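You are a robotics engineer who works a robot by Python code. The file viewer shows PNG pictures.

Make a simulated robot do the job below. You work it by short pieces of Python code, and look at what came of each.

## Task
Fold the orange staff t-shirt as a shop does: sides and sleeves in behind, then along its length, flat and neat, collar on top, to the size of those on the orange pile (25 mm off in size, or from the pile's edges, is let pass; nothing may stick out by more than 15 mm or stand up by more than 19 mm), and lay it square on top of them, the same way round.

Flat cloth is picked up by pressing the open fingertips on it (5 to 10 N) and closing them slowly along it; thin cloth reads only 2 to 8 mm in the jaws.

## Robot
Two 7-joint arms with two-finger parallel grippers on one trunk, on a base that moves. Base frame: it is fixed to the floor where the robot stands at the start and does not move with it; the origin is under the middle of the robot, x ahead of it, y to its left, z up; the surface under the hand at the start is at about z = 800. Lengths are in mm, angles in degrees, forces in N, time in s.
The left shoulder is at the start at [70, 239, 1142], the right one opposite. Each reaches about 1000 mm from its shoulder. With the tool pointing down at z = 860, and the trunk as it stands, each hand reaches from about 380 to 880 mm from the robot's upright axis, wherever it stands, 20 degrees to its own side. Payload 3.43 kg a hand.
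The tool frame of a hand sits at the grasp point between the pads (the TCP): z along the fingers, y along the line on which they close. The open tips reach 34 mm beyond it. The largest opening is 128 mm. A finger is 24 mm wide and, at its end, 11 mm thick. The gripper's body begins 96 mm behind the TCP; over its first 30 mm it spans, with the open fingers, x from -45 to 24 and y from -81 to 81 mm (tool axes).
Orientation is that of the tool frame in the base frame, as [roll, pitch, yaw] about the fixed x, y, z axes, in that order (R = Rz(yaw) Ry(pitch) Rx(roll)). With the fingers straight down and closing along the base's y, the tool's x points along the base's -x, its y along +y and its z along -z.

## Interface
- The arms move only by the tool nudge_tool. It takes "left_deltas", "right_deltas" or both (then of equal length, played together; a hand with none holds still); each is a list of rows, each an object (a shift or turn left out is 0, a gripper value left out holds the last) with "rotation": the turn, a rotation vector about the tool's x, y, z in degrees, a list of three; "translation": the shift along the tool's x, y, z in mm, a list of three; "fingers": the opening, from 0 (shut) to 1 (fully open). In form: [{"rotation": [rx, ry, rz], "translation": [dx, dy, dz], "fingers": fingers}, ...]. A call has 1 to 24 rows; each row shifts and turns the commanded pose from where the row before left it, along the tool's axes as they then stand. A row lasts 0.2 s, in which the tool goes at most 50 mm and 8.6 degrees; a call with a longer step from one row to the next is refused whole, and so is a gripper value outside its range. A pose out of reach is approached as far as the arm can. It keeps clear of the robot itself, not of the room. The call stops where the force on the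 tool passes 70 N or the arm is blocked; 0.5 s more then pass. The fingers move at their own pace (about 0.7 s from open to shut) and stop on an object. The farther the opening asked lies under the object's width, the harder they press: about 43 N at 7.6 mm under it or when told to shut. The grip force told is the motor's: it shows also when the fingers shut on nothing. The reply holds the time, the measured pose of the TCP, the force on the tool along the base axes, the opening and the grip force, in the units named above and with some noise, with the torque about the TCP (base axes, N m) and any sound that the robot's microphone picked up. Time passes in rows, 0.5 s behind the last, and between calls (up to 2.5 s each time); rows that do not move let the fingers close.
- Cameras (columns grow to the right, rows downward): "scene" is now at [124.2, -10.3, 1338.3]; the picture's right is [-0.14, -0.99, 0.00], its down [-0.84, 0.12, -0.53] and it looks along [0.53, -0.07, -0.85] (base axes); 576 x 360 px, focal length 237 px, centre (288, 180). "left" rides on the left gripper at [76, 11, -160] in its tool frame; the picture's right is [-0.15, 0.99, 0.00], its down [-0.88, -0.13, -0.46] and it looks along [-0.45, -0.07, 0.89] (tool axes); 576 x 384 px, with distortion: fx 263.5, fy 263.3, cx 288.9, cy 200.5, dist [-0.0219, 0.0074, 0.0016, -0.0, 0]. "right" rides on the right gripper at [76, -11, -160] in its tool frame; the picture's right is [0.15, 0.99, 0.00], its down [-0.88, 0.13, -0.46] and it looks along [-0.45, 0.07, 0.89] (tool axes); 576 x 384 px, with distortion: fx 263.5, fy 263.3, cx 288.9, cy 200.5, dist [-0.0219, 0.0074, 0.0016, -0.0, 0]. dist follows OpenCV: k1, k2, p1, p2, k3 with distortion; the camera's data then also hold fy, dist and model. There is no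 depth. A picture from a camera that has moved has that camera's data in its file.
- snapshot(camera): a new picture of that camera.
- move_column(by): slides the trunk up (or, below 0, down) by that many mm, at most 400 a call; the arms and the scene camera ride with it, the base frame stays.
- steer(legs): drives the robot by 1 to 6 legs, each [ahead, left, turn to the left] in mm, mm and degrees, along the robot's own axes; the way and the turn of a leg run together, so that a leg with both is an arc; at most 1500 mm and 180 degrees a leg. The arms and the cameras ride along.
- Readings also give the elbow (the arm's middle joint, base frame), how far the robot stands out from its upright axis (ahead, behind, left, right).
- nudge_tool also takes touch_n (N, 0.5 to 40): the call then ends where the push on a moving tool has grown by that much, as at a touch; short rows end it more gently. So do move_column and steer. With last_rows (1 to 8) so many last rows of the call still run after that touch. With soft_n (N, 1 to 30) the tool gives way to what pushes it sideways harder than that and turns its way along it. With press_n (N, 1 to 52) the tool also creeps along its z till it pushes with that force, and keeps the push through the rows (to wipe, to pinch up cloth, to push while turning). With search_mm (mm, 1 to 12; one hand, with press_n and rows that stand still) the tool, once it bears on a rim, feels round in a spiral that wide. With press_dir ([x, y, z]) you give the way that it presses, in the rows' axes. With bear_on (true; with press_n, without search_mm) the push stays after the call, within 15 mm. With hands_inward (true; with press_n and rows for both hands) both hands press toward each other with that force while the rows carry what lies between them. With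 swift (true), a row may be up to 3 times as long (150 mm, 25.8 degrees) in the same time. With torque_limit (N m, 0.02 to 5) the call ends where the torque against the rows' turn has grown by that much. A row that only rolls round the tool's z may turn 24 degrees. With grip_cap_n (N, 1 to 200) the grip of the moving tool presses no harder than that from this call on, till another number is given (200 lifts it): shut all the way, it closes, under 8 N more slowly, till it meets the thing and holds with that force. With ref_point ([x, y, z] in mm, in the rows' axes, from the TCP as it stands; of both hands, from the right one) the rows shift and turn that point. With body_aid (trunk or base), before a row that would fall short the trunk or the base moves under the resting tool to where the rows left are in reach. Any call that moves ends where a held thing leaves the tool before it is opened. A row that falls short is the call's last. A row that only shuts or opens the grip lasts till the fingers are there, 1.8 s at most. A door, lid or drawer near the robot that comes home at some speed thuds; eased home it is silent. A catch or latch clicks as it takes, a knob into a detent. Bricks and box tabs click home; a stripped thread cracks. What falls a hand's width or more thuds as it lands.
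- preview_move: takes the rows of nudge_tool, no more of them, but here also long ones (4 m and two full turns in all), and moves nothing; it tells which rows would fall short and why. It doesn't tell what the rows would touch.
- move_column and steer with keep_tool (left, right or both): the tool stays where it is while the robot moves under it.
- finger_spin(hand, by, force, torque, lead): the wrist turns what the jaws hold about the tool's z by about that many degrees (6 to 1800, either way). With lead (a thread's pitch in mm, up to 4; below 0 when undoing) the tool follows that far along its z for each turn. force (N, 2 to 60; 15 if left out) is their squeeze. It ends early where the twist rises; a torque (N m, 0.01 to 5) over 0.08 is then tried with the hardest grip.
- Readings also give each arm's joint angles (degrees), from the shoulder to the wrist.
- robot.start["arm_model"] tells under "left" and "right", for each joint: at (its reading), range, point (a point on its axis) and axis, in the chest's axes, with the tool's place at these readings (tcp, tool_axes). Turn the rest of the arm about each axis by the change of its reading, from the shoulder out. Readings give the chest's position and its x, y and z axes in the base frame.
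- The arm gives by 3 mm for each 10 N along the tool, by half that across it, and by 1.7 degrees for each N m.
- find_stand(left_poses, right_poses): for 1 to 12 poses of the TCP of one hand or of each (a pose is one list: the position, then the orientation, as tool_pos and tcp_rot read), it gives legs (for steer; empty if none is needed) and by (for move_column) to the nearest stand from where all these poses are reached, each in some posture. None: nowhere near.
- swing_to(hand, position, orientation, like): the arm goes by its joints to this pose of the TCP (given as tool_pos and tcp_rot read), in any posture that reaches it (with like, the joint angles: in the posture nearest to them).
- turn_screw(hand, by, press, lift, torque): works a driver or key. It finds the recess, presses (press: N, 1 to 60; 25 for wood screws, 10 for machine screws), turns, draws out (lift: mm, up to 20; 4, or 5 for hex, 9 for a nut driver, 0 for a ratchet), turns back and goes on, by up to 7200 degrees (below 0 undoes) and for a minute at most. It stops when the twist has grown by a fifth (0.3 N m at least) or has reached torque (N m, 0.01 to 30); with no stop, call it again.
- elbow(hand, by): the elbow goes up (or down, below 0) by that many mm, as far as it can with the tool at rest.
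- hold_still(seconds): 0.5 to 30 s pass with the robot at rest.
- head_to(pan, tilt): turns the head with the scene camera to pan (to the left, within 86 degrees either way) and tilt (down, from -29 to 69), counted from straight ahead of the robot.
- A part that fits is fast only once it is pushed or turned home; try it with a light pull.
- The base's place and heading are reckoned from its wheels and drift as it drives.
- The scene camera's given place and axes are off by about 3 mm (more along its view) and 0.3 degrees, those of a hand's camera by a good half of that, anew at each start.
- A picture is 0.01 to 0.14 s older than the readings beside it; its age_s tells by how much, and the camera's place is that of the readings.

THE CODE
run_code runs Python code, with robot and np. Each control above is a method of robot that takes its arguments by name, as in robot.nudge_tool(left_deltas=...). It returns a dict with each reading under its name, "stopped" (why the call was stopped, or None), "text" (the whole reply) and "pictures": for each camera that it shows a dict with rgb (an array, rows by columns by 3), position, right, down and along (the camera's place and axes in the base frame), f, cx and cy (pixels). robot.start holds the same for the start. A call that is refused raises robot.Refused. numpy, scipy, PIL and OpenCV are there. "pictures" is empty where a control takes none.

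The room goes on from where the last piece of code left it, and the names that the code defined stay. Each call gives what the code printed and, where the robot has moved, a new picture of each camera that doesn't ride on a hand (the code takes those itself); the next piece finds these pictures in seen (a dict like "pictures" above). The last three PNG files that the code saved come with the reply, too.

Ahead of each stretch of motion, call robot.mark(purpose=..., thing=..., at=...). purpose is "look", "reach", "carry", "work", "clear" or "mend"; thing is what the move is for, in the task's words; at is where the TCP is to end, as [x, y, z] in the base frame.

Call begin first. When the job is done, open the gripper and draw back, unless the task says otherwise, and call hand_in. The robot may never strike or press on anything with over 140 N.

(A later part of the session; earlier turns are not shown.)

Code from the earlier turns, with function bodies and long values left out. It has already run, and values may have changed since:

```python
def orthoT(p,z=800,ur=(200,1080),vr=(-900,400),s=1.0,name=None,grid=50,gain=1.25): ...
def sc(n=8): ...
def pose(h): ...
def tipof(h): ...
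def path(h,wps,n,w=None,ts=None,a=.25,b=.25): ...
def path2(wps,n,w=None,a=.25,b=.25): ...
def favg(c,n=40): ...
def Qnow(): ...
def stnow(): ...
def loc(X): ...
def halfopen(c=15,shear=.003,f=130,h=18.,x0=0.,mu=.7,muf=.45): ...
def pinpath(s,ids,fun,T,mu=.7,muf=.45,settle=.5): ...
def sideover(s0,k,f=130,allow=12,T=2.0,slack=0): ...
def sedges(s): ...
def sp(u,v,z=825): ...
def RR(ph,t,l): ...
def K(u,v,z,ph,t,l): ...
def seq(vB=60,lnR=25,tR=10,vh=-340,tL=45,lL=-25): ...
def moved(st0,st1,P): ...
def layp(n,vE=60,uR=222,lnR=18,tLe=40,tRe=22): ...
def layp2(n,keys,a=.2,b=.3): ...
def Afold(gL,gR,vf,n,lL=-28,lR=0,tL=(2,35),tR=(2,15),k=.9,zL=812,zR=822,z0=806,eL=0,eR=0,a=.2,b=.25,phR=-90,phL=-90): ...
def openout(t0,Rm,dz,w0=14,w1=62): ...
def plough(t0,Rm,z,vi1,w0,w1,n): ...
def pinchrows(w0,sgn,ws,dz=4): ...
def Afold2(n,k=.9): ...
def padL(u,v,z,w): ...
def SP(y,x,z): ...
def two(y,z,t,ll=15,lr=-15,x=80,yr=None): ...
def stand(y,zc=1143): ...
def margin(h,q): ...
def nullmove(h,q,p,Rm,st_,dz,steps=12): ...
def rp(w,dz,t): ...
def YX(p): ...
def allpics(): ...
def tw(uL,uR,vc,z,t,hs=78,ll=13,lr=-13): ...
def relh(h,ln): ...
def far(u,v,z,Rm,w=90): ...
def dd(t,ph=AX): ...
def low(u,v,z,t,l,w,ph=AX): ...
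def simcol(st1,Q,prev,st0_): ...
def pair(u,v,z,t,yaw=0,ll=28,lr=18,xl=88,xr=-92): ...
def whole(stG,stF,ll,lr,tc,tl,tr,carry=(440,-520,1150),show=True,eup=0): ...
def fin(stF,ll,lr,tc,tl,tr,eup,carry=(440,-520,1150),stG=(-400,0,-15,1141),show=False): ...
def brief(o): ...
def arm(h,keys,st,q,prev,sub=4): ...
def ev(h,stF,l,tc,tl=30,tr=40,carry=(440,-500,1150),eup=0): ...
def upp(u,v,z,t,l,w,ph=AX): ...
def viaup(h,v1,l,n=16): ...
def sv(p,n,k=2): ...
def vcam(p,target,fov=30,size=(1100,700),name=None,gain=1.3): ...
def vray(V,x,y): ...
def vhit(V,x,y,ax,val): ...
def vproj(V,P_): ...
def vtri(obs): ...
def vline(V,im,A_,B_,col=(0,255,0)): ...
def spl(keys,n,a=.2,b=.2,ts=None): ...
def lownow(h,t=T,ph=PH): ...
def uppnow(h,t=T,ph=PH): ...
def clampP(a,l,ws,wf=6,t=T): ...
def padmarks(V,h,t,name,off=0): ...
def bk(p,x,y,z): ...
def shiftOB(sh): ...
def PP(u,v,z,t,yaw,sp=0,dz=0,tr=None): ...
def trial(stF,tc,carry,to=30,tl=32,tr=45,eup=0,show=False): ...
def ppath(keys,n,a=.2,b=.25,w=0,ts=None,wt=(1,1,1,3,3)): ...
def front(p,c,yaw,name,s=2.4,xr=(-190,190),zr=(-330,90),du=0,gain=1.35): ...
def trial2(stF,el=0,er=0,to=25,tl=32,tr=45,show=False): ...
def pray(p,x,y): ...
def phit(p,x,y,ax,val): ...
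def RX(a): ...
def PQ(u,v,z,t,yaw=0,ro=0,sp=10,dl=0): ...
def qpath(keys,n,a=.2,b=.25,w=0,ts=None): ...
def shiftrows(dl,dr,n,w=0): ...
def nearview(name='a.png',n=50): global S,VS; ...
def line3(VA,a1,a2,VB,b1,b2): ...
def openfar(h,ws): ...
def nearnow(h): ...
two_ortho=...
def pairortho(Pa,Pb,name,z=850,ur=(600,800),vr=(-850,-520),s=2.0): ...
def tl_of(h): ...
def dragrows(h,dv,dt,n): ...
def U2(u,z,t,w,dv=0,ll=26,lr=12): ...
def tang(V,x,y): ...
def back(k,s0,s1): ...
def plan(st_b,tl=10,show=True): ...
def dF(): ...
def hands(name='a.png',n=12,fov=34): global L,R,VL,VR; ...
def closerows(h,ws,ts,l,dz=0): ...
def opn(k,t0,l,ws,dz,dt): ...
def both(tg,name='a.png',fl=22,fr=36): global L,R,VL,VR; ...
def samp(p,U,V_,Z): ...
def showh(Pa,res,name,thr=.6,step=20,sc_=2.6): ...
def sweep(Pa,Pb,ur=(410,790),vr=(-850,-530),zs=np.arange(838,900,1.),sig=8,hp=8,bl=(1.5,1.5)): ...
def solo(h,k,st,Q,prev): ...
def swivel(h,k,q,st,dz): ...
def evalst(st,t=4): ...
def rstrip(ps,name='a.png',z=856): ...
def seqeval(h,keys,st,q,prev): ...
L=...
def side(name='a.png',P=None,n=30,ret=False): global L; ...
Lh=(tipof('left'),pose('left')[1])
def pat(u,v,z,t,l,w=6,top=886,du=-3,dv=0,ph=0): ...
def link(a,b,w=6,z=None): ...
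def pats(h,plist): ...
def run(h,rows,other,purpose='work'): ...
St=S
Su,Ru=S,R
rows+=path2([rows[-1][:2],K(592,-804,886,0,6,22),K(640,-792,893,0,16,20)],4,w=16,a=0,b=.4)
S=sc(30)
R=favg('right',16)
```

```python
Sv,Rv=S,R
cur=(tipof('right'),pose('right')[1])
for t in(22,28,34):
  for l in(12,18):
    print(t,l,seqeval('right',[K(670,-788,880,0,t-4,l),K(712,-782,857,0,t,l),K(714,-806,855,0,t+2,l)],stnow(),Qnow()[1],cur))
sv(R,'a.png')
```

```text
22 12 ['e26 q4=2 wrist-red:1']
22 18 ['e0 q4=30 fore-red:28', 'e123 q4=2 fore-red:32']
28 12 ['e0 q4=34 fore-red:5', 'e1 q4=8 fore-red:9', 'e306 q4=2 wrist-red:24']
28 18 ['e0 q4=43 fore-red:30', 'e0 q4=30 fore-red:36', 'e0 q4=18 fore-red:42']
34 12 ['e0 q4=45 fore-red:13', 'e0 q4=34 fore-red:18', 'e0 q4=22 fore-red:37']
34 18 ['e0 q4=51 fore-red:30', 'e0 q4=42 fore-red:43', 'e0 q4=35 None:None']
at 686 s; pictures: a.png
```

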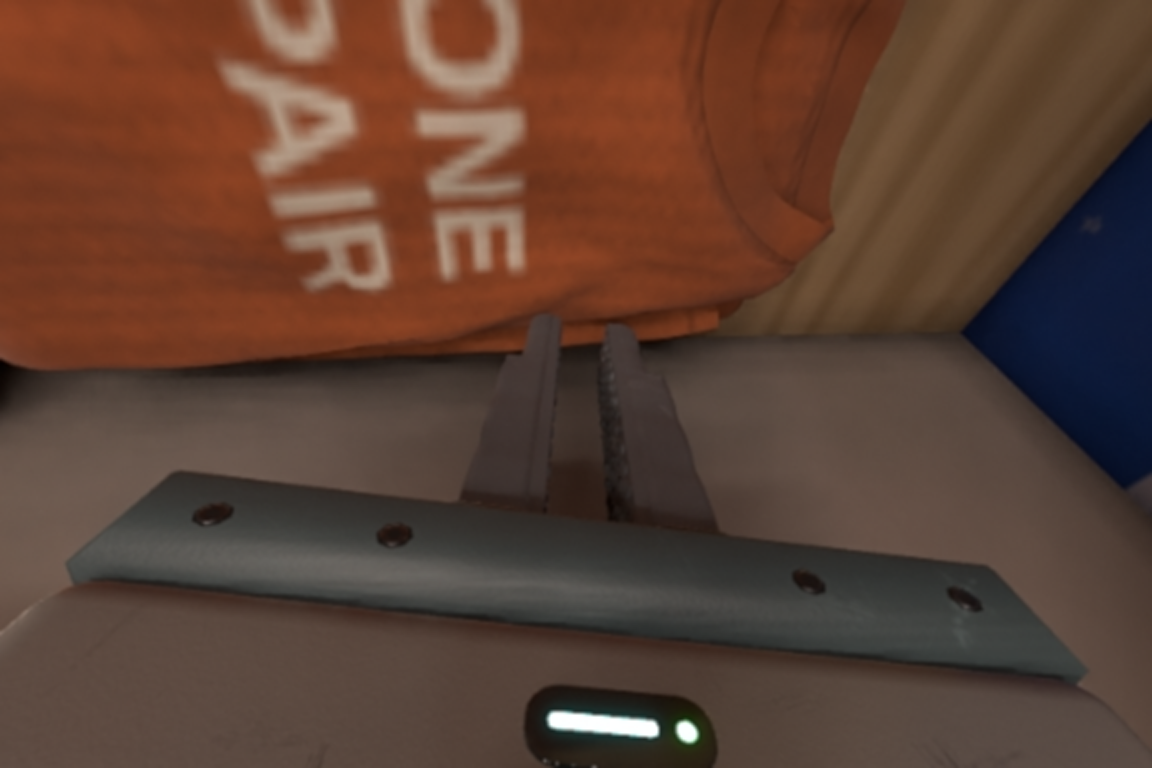

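```python
ks=[K(700,-780,884,0,29,17),K(712,-782,862,0,32,17),K(713,-783,854.5,0,32,17),K(716,-804,854,0,33,18)]
n=16
rows=path('right',ks,n,w=4,ts=[0,.32,.52,.66,1],a=.15,b=.2);rows+=[rows[-1]]*2
r=run('right',rows,Lh);print(dF());R=favg('right',16);rstrip([Rv,R],'c.png');S=sc(30);two_ortho(Sv,S,'b.png')
```

```text
18 {'err': 0, 'L': [65, 23, -80, 95, 39, -18, 29], 'eL': [608, 109, 974], 'cL': {}, 'R': [83, 22, -87, 28, -100, 49, -104], 'eR': [279, -562, 1098], 'cR': {'wrist-red': 31, 'fore-red': 31}, 'gg': 150, 'ad': 457}
max step {'right_deltas': (np.float64(14.2), np.float64(3.0))}
every row is in reach
max step {'right_deltas': (np.float64(14.2), np.float64(3.0))}
t 689.4 stopped None
left tip [ 590.6 -488.8  898. ] z [ 0.  -1.  -0.3] y [1. 0. 0.] F [ 0.5 -3.5 -3.1] w 4.8 g 0.1 q [ 64  24 -80  96  38 -19  29] elb [609. 112. 971.]
right tip [ 717.4 -802.1  856. ] z [ 0.5 -0.3 -0.8] y [0.8 0.  0.6] F [-2.1  5.   6.3] w 4.4 g 0.1 q [  84   24  -87   34 -102   49 -101] elb [ 267. -576. 1102.]
base [39.7, -5.2, -22.4] chest [46.2, -6.6, 1140.4]
  > right joints allow a turn about the tool's z of: [270.0, -70.0]
  > stops so far: 1
{'left': [0.5, -1.1, -1.7], 'right': [-2.0, 3.0, 4.7]}
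at 690 s; pictures: scene, c.png, b.png
```

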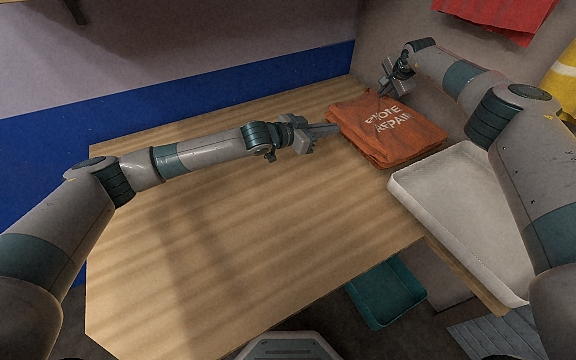

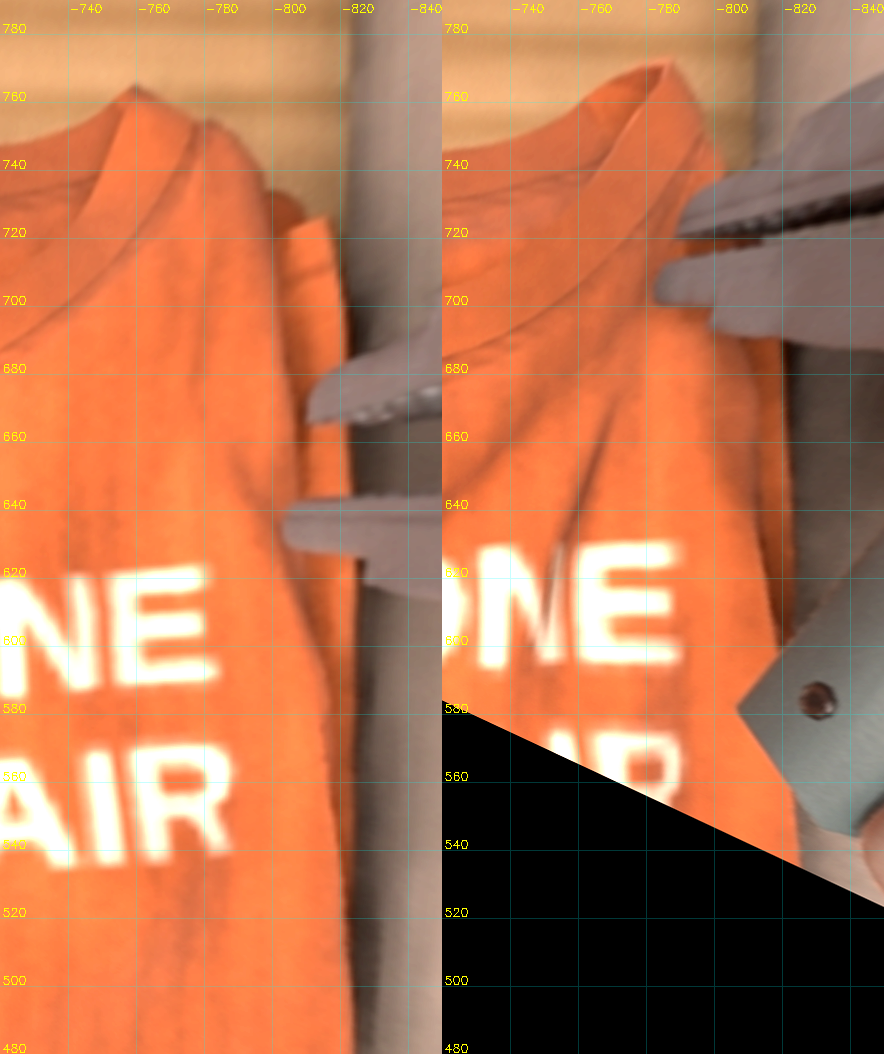

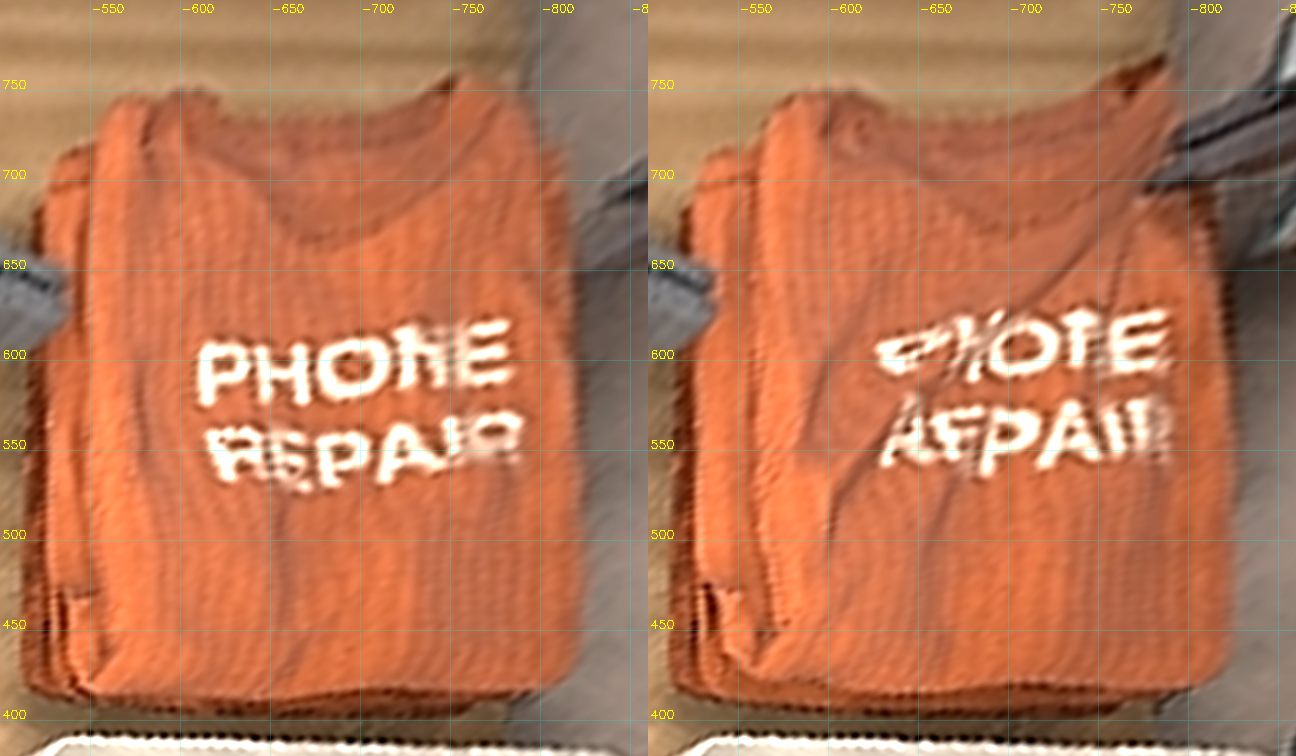

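```python
t0=tipof('right');Rr=pose('right')[1]
rows=[(t0+[-1,0,z],Rr,None) for z in(-2,-5,-6,-6,-6)]
rows+=path2([rows[-1][:2],(t0+[-3,0,12],Rr),K(670,-795,897,0,24,19)],7,w=None,a=.1,b=.4)
r=run('right',rows,Lh);R=favg('right',16);rstrip([Rv,R],'c.png');S=sc(30);two_ortho(Sv,S,'b.png');side()
```

```text
12 {'err': 0, 'L': [65, 23, -81, 95, 39, -18, 29], 'eL': [608, 109, 974], 'cL': {}, 'R': [89, 28, -91, 42, -104, 62, -97], 'eR': [248, -592, 1137], 'cR': {'wrist-red': 24, 'fore-red': 23, 'grip-red': 44}, 'gg': 163, 'ad': 457}
max step {'right_deltas': (np.float64(13.4), np.float64(2.1))}
every row is in reach
max step {'right_deltas': (np.float64(13.4), np.float64(2.1))}
t 692.6 stopped None
left tip [ 590.7 -489.2  897.8] z [ 0.  -1.  -0.3] y [1. 0. 0.] F [ 0.1 -3.1 -3.4] w 4.8 g 0.0 q [ 64  24 -79  96  38 -20  29] elb [609. 112. 971.]
right tip [ 668.5 -796.2  894.8] z [ 0.4 -0.3 -0.9] y [ 0.9 -0.   0.4] F [0.2 1.5 1.3] w 4.4 g 0.1 q [  90   30  -91   46 -105   62  -94] elb [ 238. -601. 1139.]
base [39.7, -5.2, -22.4] chest [46.7, -7.4, 1140.4]
  > right joints allow a turn about the tool's z of: [270.0, -70.0]
  > stops so far: 1
at 693 s; pictures: scene, c.png, b.png, a.png
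```

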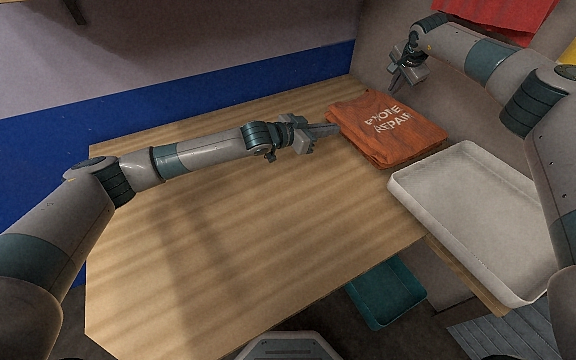

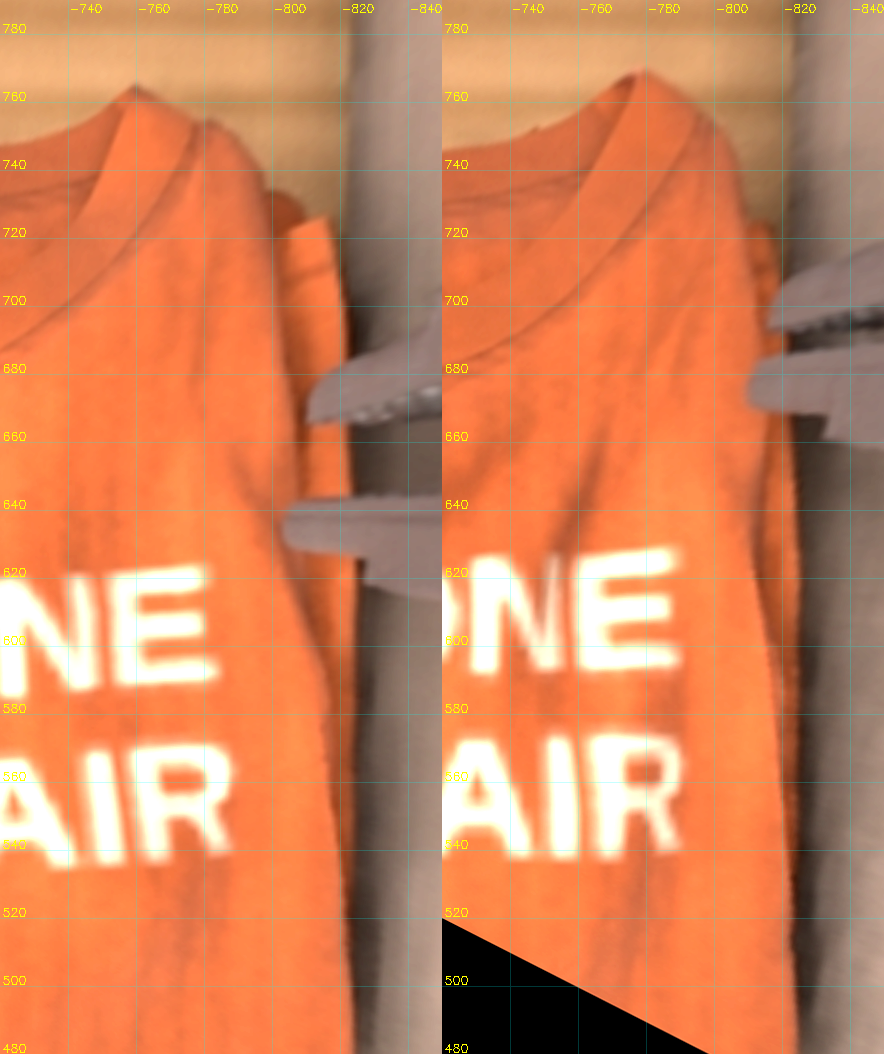

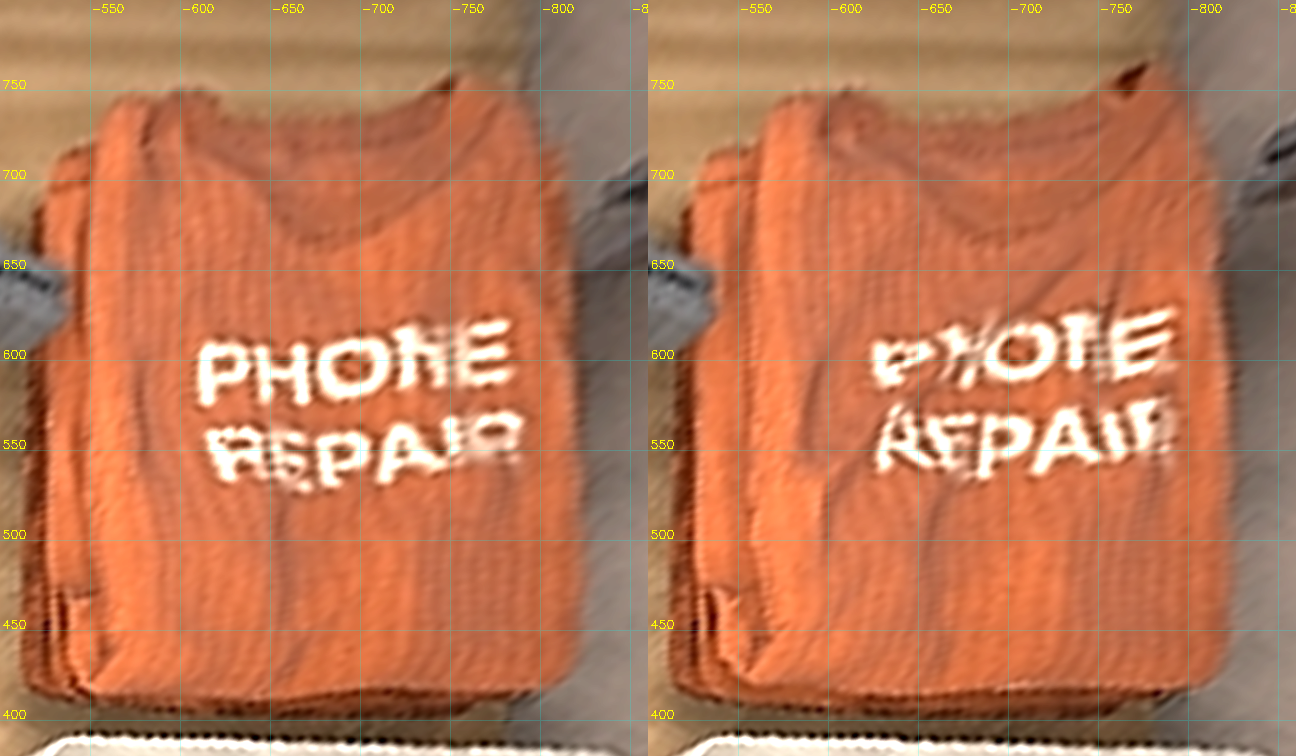

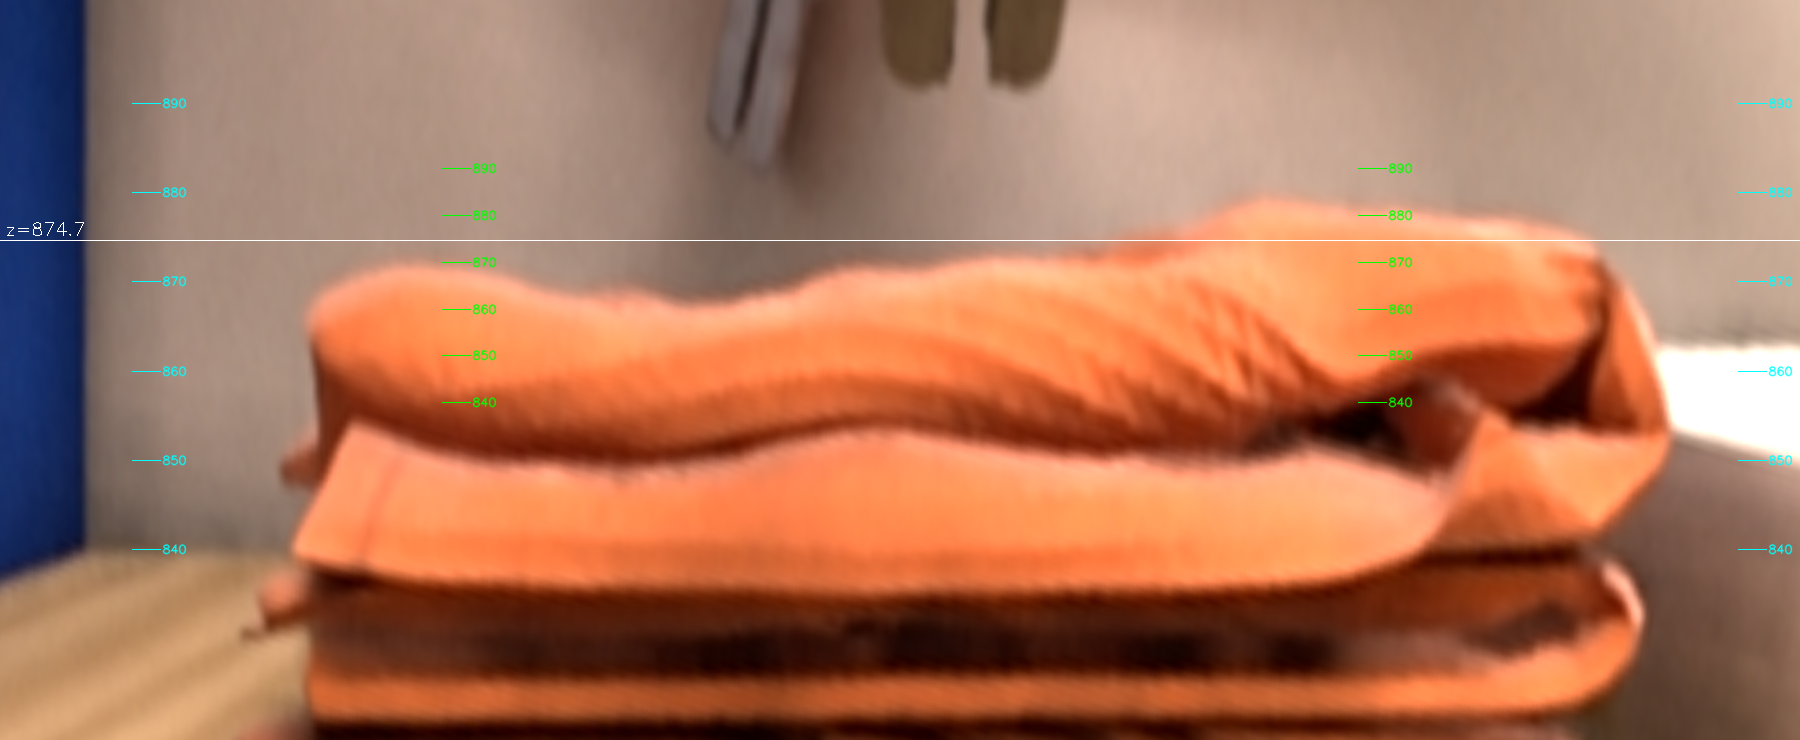

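```python
Sw,Rw,Lw=S,R,L
p1=pat(722,-569,847,16,2,w=4,du=0,dv=6);p2=pat(668,-567,845.5,9,1,w=4,du=0,dv=6)
pre=path('right',[K(700,-690,905,0,20,10),(p1[0][0]+[-2,-12,8],p1[0][1]),p1[0][:2]],11,w=4,a=.25,b=.15)[:-1]
rows=pre+p1+[(p1[-1][0]+[-8,-2,14],p1[-1][1],4)]
r=run('right',rows,Lh)
if r:
    rows=path('right',[p2[0][:2]],3,w=4,a=0,b=0)[:-1]+p2
    rows+=path2([rows[-1][:2],K(655,-570,884,0,8,1),K(600,-574,890,0,3,0)],4,w=22,a=0,b=.4)
    r=run('right',rows,Lh)
side();S=sc(30);two_ortho(Sw,S,'b.png')
```

```text
19 {'err': 0, 'L': [65, 23, -81, 95, 39, -18, 29], 'eL': [608, 109, 974], 'cL': {}, 'R': [89, 18, -88, 49, -95, 75, -87], 'eR': [302, -542, 1136], 'cR': {'wrist-red': 30, 'fore-red': 29}, 'gg': 60, 'ad': 355}
max step {'right_deltas': (np.float64(24.1), np.float64(2.2))}
every row is in reach
max step {'right_deltas': (np.float64(24.1), np.float64(2.2))}
t 697.0 stopped None
left tip [ 591.2 -488.8  897.6] z [ 0.  -1.  -0.3] y [1. 0. 0.] F [ 0.6 -2.5 -3.3] w 4.8 g 0.1 q [ 64  24 -79  96  38 -20  29] elb [609. 112. 971.]
right tip [ 715.1 -570.5  881.1] z [ 0.3 -0.  -1. ] y [ 1.  -0.   0.3] F [0.3 1.8 1. ] w 4.4 g 0.2 q [ 89  19 -88  52 -95  75 -86] elb [ 297. -549. 1138.]
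base [39.7, -5.2, -22.4] chest [47.2, -6.8, 1140.4]
  > right joints allow a turn about the tool's z of: [260.0, -80.0]
  > stops so far: 1
14 {'err': 0, 'L': [65, 23, -81, 95, 39, -18, 29], 'eL': [608, 109, 974], 'cL': {}, 'R': [91, 28, -89, 65, -90, 89, -81], 'eR': [248, -592, 1150], 'cR': {}, 'gg': 68, 'ad': 364}
max step {'right_deltas': (np.float64(22.8), np.float64(2.4))}
every row is in reach
max step {'right_deltas': (np.float64(22.8), np.float64(2.4))}
t 700.3 stopped None
left tip [ 591.  -488.9  897.7] z [ 0.  -1.  -0.3] y [1. 0. 0.] F [-0.  -2.8 -3.4] w 4.8 g 0.0 q [ 64  24 -80  96  38 -19  29] elb [610. 112. 971.]
right tip [ 599.3 -573.5  890.9] z [ 0.1 -0.  -1. ] y [ 1.  -0.   0.1] F [0.6 1.9 2.2] w 22.6 g 0.0 q [ 92  29 -91  68 -89  88 -80] elb [ 243. -597. 1157.]
base [39.7, -5.2, -22.4] chest [46.8, -7.0, 1139.9]
  > right joints allow a turn about the tool's z of: [250.0, -90.0]
  > stops so far: 1
at 700 s; pictures: scene, a.png, b.png
```

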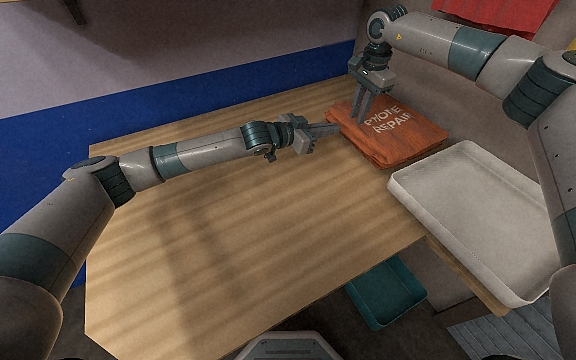

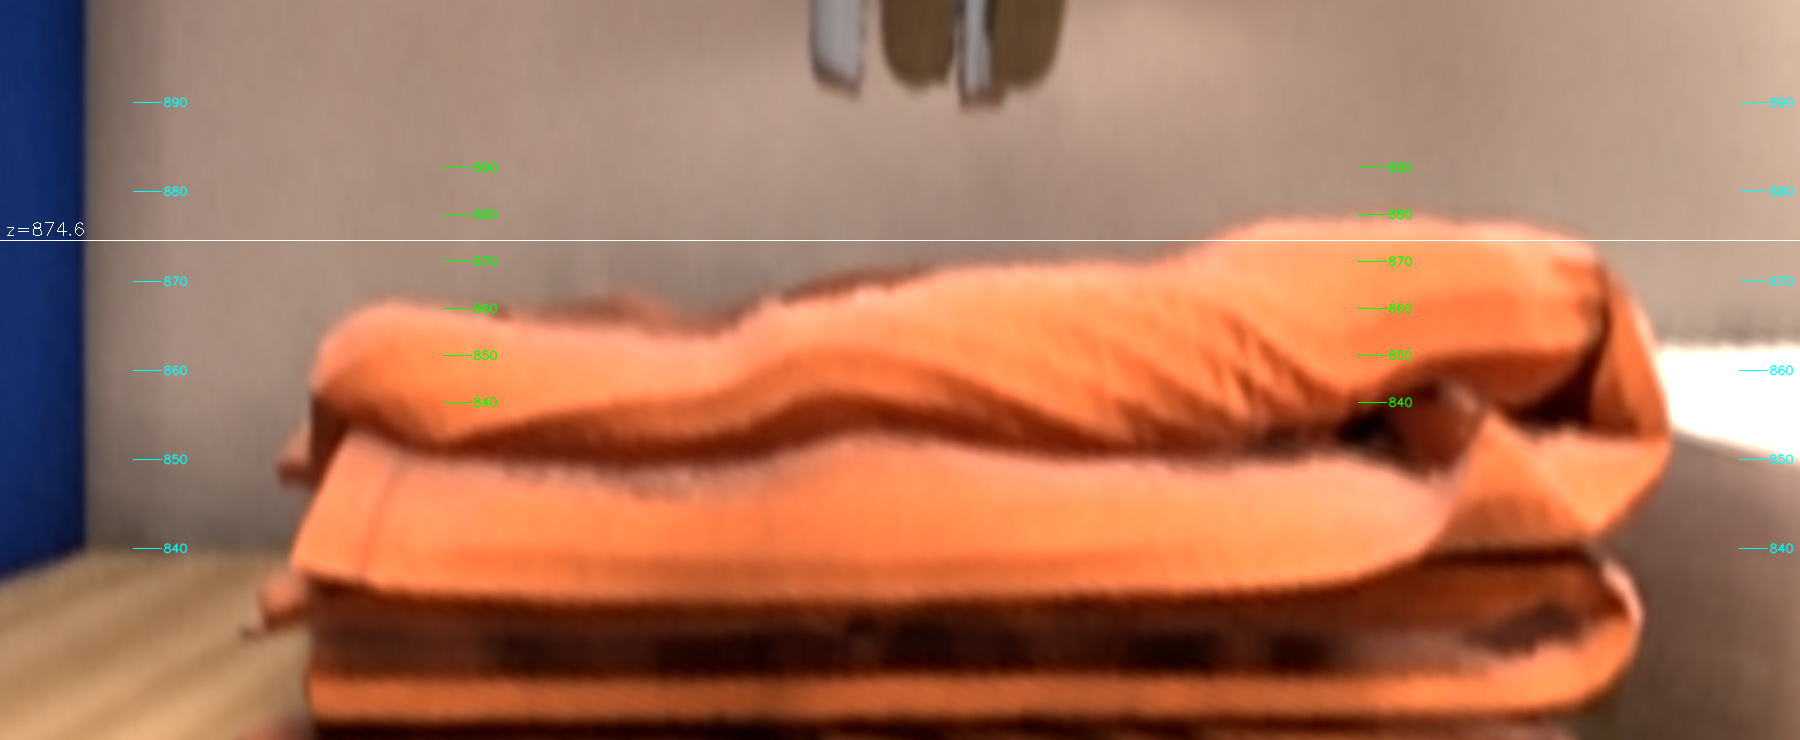

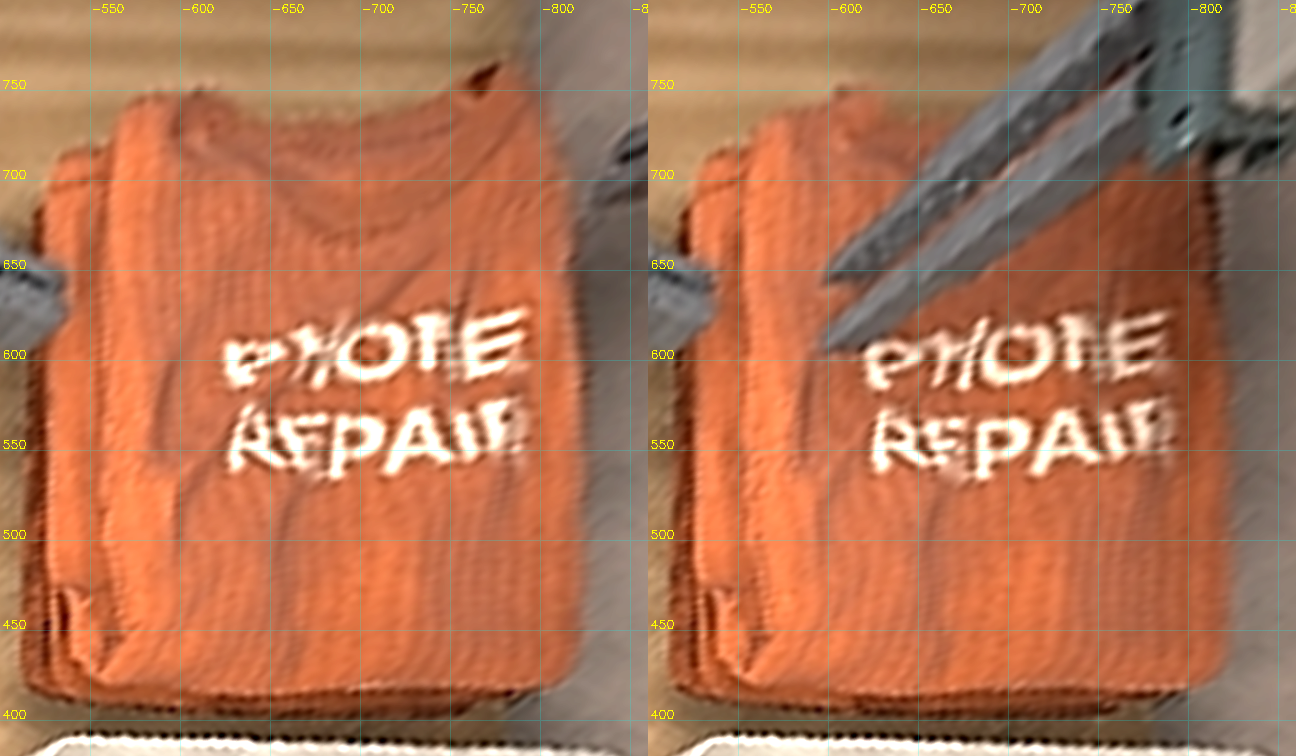

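```python
Sx_=S
rows=pats('right',[pat(593,-565,843,1,0,w=28,du=0,dv=8),pat(520,-565,843,1,0,w=28,du=-2,dv=9)])
rows+=path2([rows[-1][:2],K(514,-567,886,0,1,0),K(470,-574,892,0,1,0)],4,w=20,a=0,b=.4)
r=run('right',rows,Lh);side();S=sc(30);two_ortho(Sx_,S,'b.png')
```

```text
24 {'err': 0, 'L': [65, 23, -81, 95, 39, -18, 29], 'eL': [608, 109, 975], 'cL': {}, 'R': [93, 45, -91, 93, -88, 90, -71], 'eR': [137, -654, 1157], 'cR': {}, 'gg': 61, 'ad': 367}
max step {'right_deltas': (np.float64(21.9), np.float64(2.2))}
every row is in reach
max step {'right_deltas': (np.float64(21.9), np.float64(2.2))}
t 705.7 stopped None
left tip [ 590.7 -489.3  898. ] z [ 0.  -1.  -0.3] y [1. 0. 0.] F [ 0.4 -3.1 -3.2] w 4.8 g 0.1 q [ 65  24 -80  97  38 -20  30] elb [611. 112. 969.]
right tip [ 469.8 -575.2  892.9] z [ 0. -0. -1.] y [1. 0. 0.] F [1.  1.3 2.1] w 18.1 g 0.0 q [ 94  45 -92  94 -87  90 -70] elb [ 134. -655. 1159.]
base [39.7, -5.2, -22.4] chest [46.1, -7.3, 1134.0]
  > right joints allow a turn about the tool's z of: [240.0, -100.0]
  > stops so far: 1
at 706 s; pictures: scene, a.png, b.png
```

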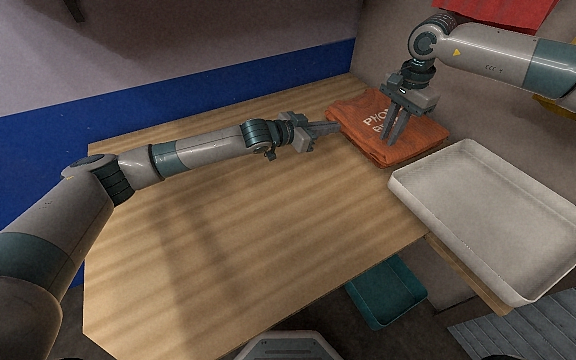

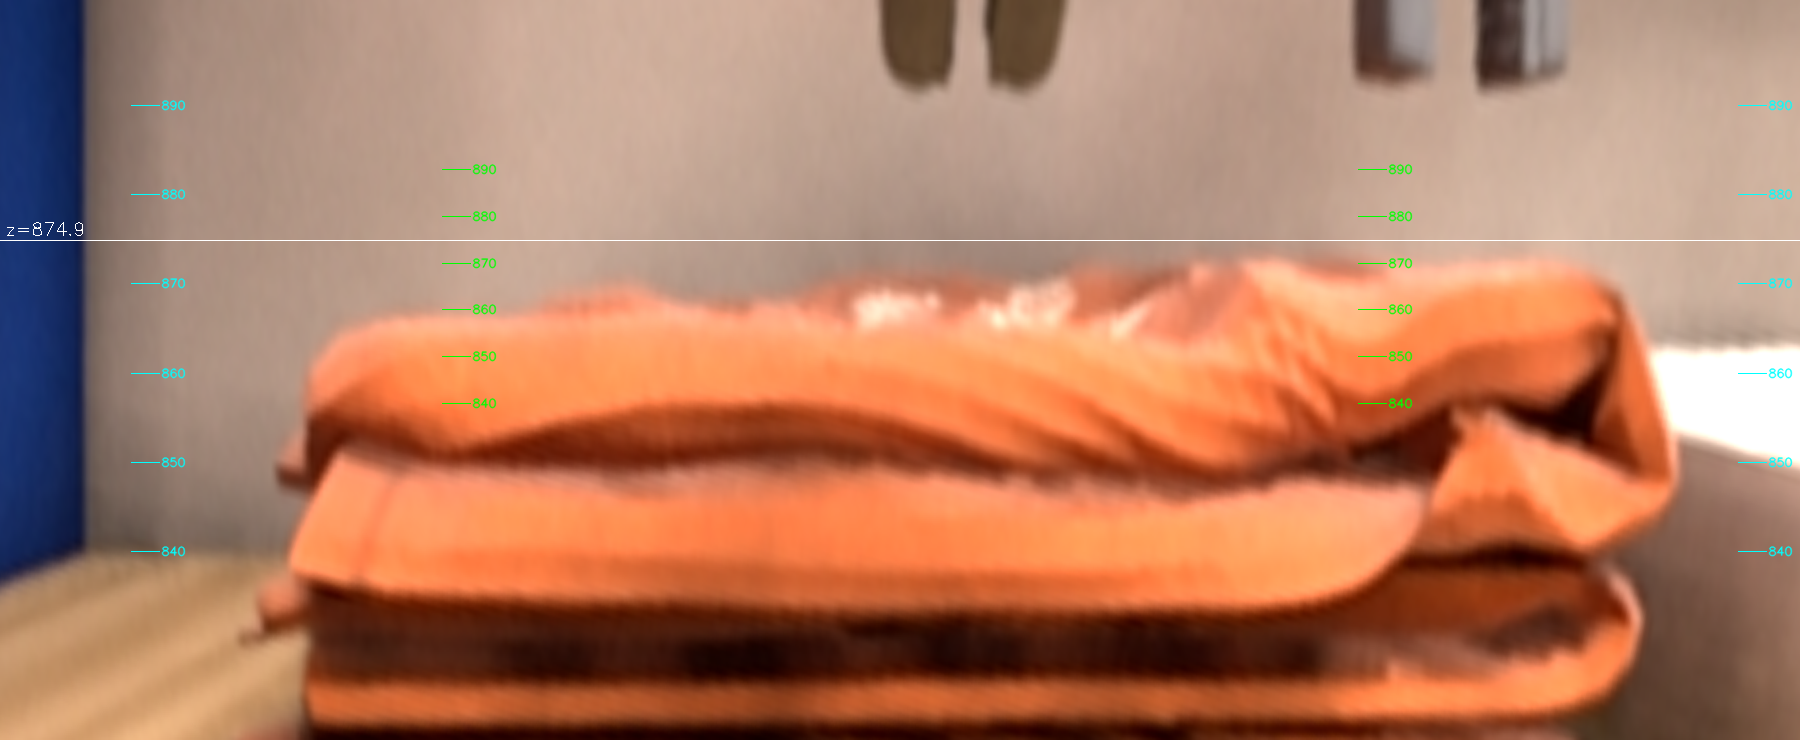

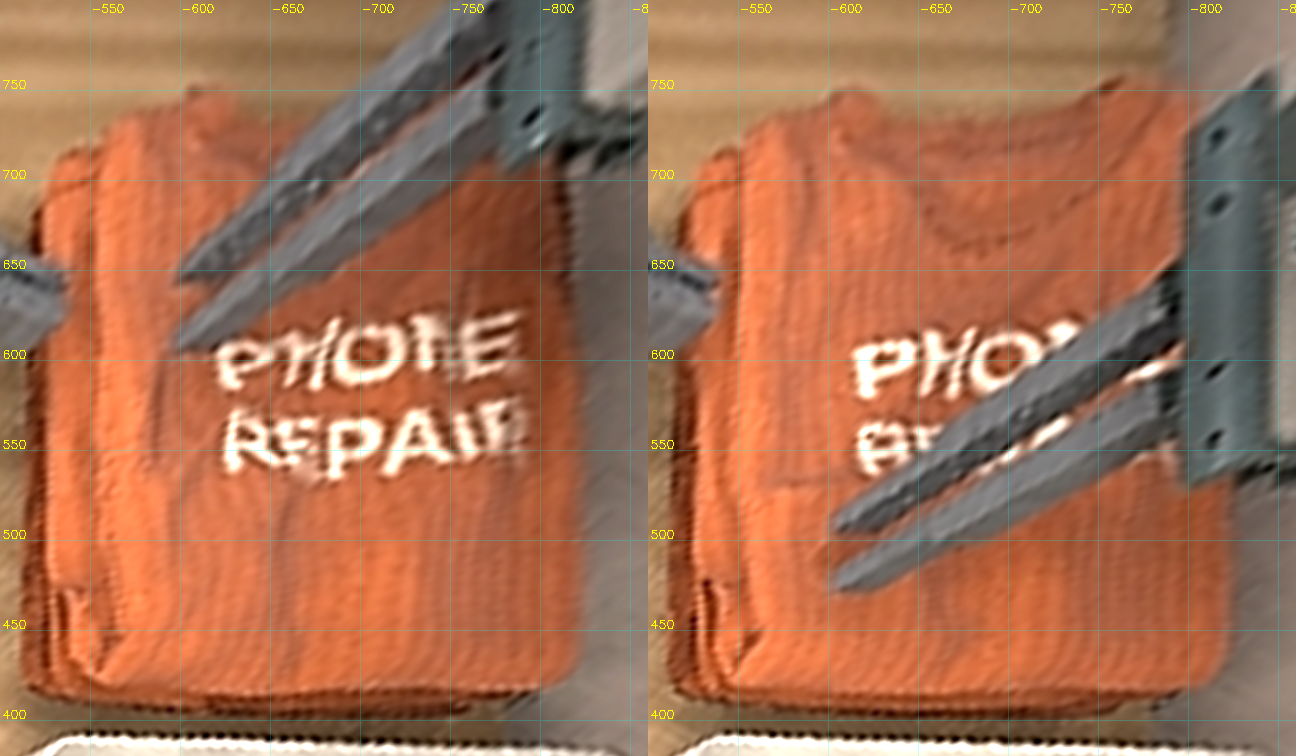

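```python
Sy=S
pa=pat(447,-569,840.5,1,0,w=14,du=-5,dv=5);pa=pa[:5]+[pa[4]]+pa[5:]
rows=pats('right',[pa,pat(512,-592,843,1,0,w=14,du=-4,dv=3)])
r=run('right',rows,Lh)
kr=K(590,-735,960,0,8,10)
rows=path('right',[(tipof('right')+[4,-6,28],pose('right')[1]),kr],12,w=None,a=.1,b=.35)
r=run('right',rows,Lh,'look');side();S=sc(40);two_ortho(Sy,S,'b.png');R=favg('right',24);orthoT(R,856,(390,810),(-860,-520),2.4,'c.png',grid=20,gain=2.0)
```

```text
21 {'err': 0, 'L': [65, 23, -81, 95, 39, -19, 29], 'eL': [610, 109, 972], 'cL': {}, 'R': [91, 40, -93, 82, -89, 87, -76], 'eR': [173, -639, 1143], 'cR': {'grip-tray': 38}, 'gg': 94, 'ad': 397}
max step {'right_deltas': (np.float64(19.7), np.float64(0.4))}
every row is in reach
max step {'right_deltas': (np.float64(19.7), np.float64(0.4))}
t 710.5 stopped None
left tip [ 590.6 -489.2  898.1] z [ 0.  -1.  -0.3] y [1. 0. 0.] F [ 0.8 -2.2 -3.4] w 4.8 g 0.1 q [ 64  24 -80  96  38 -19  29] elb [609. 112. 972.]
right tip [ 512.  -591.6  862.1] z [ 0. -0. -1.] y [ 1. -0.  0.] F [1.4 1.6 1.6] w 14.4 g 0.1 q [ 91  40 -92  84 -90  87 -75] elb [ 171. -640. 1146.]
base [39.7, -5.2, -22.4] chest [46.3, -7.2, 1142.5]
  > right joints allow a turn about the tool's z of: [240.0, -90.0]
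  > stops so far: 1
12 {'err': 0, 'L': [65, 23, -81, 95, 39, -18, 29], 'eL': [608, 109, 976], 'cL': {}, 'R': [97, 31, -92, 51, -95, 86, -98], 'eR': [227, -604, 1191], 'cR': {'grip-red': 28, 'wrist-red': 29, 'fore-red': 40}, 'gg': 98, 'ad': 413}
max step {'right_deltas': (np.float64(23.4), np.float64(1.4))}
every row is in reach
max step {'right_deltas': (np.float64(23.4), np.float64(1.4))}
t 713.3 stopped None
left tip [ 590.6 -489.3  897.7] z [ 0.  -1.  -0.3] y [1. 0. 0.] F [ 1.1 -2.6 -3.4] w 4.8 g 0.0 q [ 64  24 -80  96  38 -19  29] elb [609. 112. 972.]
right tip [ 589.9 -735.2  959.8] z [ 0.1 -0.2 -1. ] y [1.  0.  0.1] F [0.4 1.5 1.7] w 14.4 g 0.0 q [ 97  32 -91  53 -95  87 -97] elb [ 220. -609. 1191.]
base [39.7, -5.2, -22.5] chest [46.7, -7.4, 1142.5]
  > right joints allow a turn about the tool's z of: [270.0, -70.0]
  > stops so far: 1
at 713 s; pictures: scene, a.png, b.png, c.png
```

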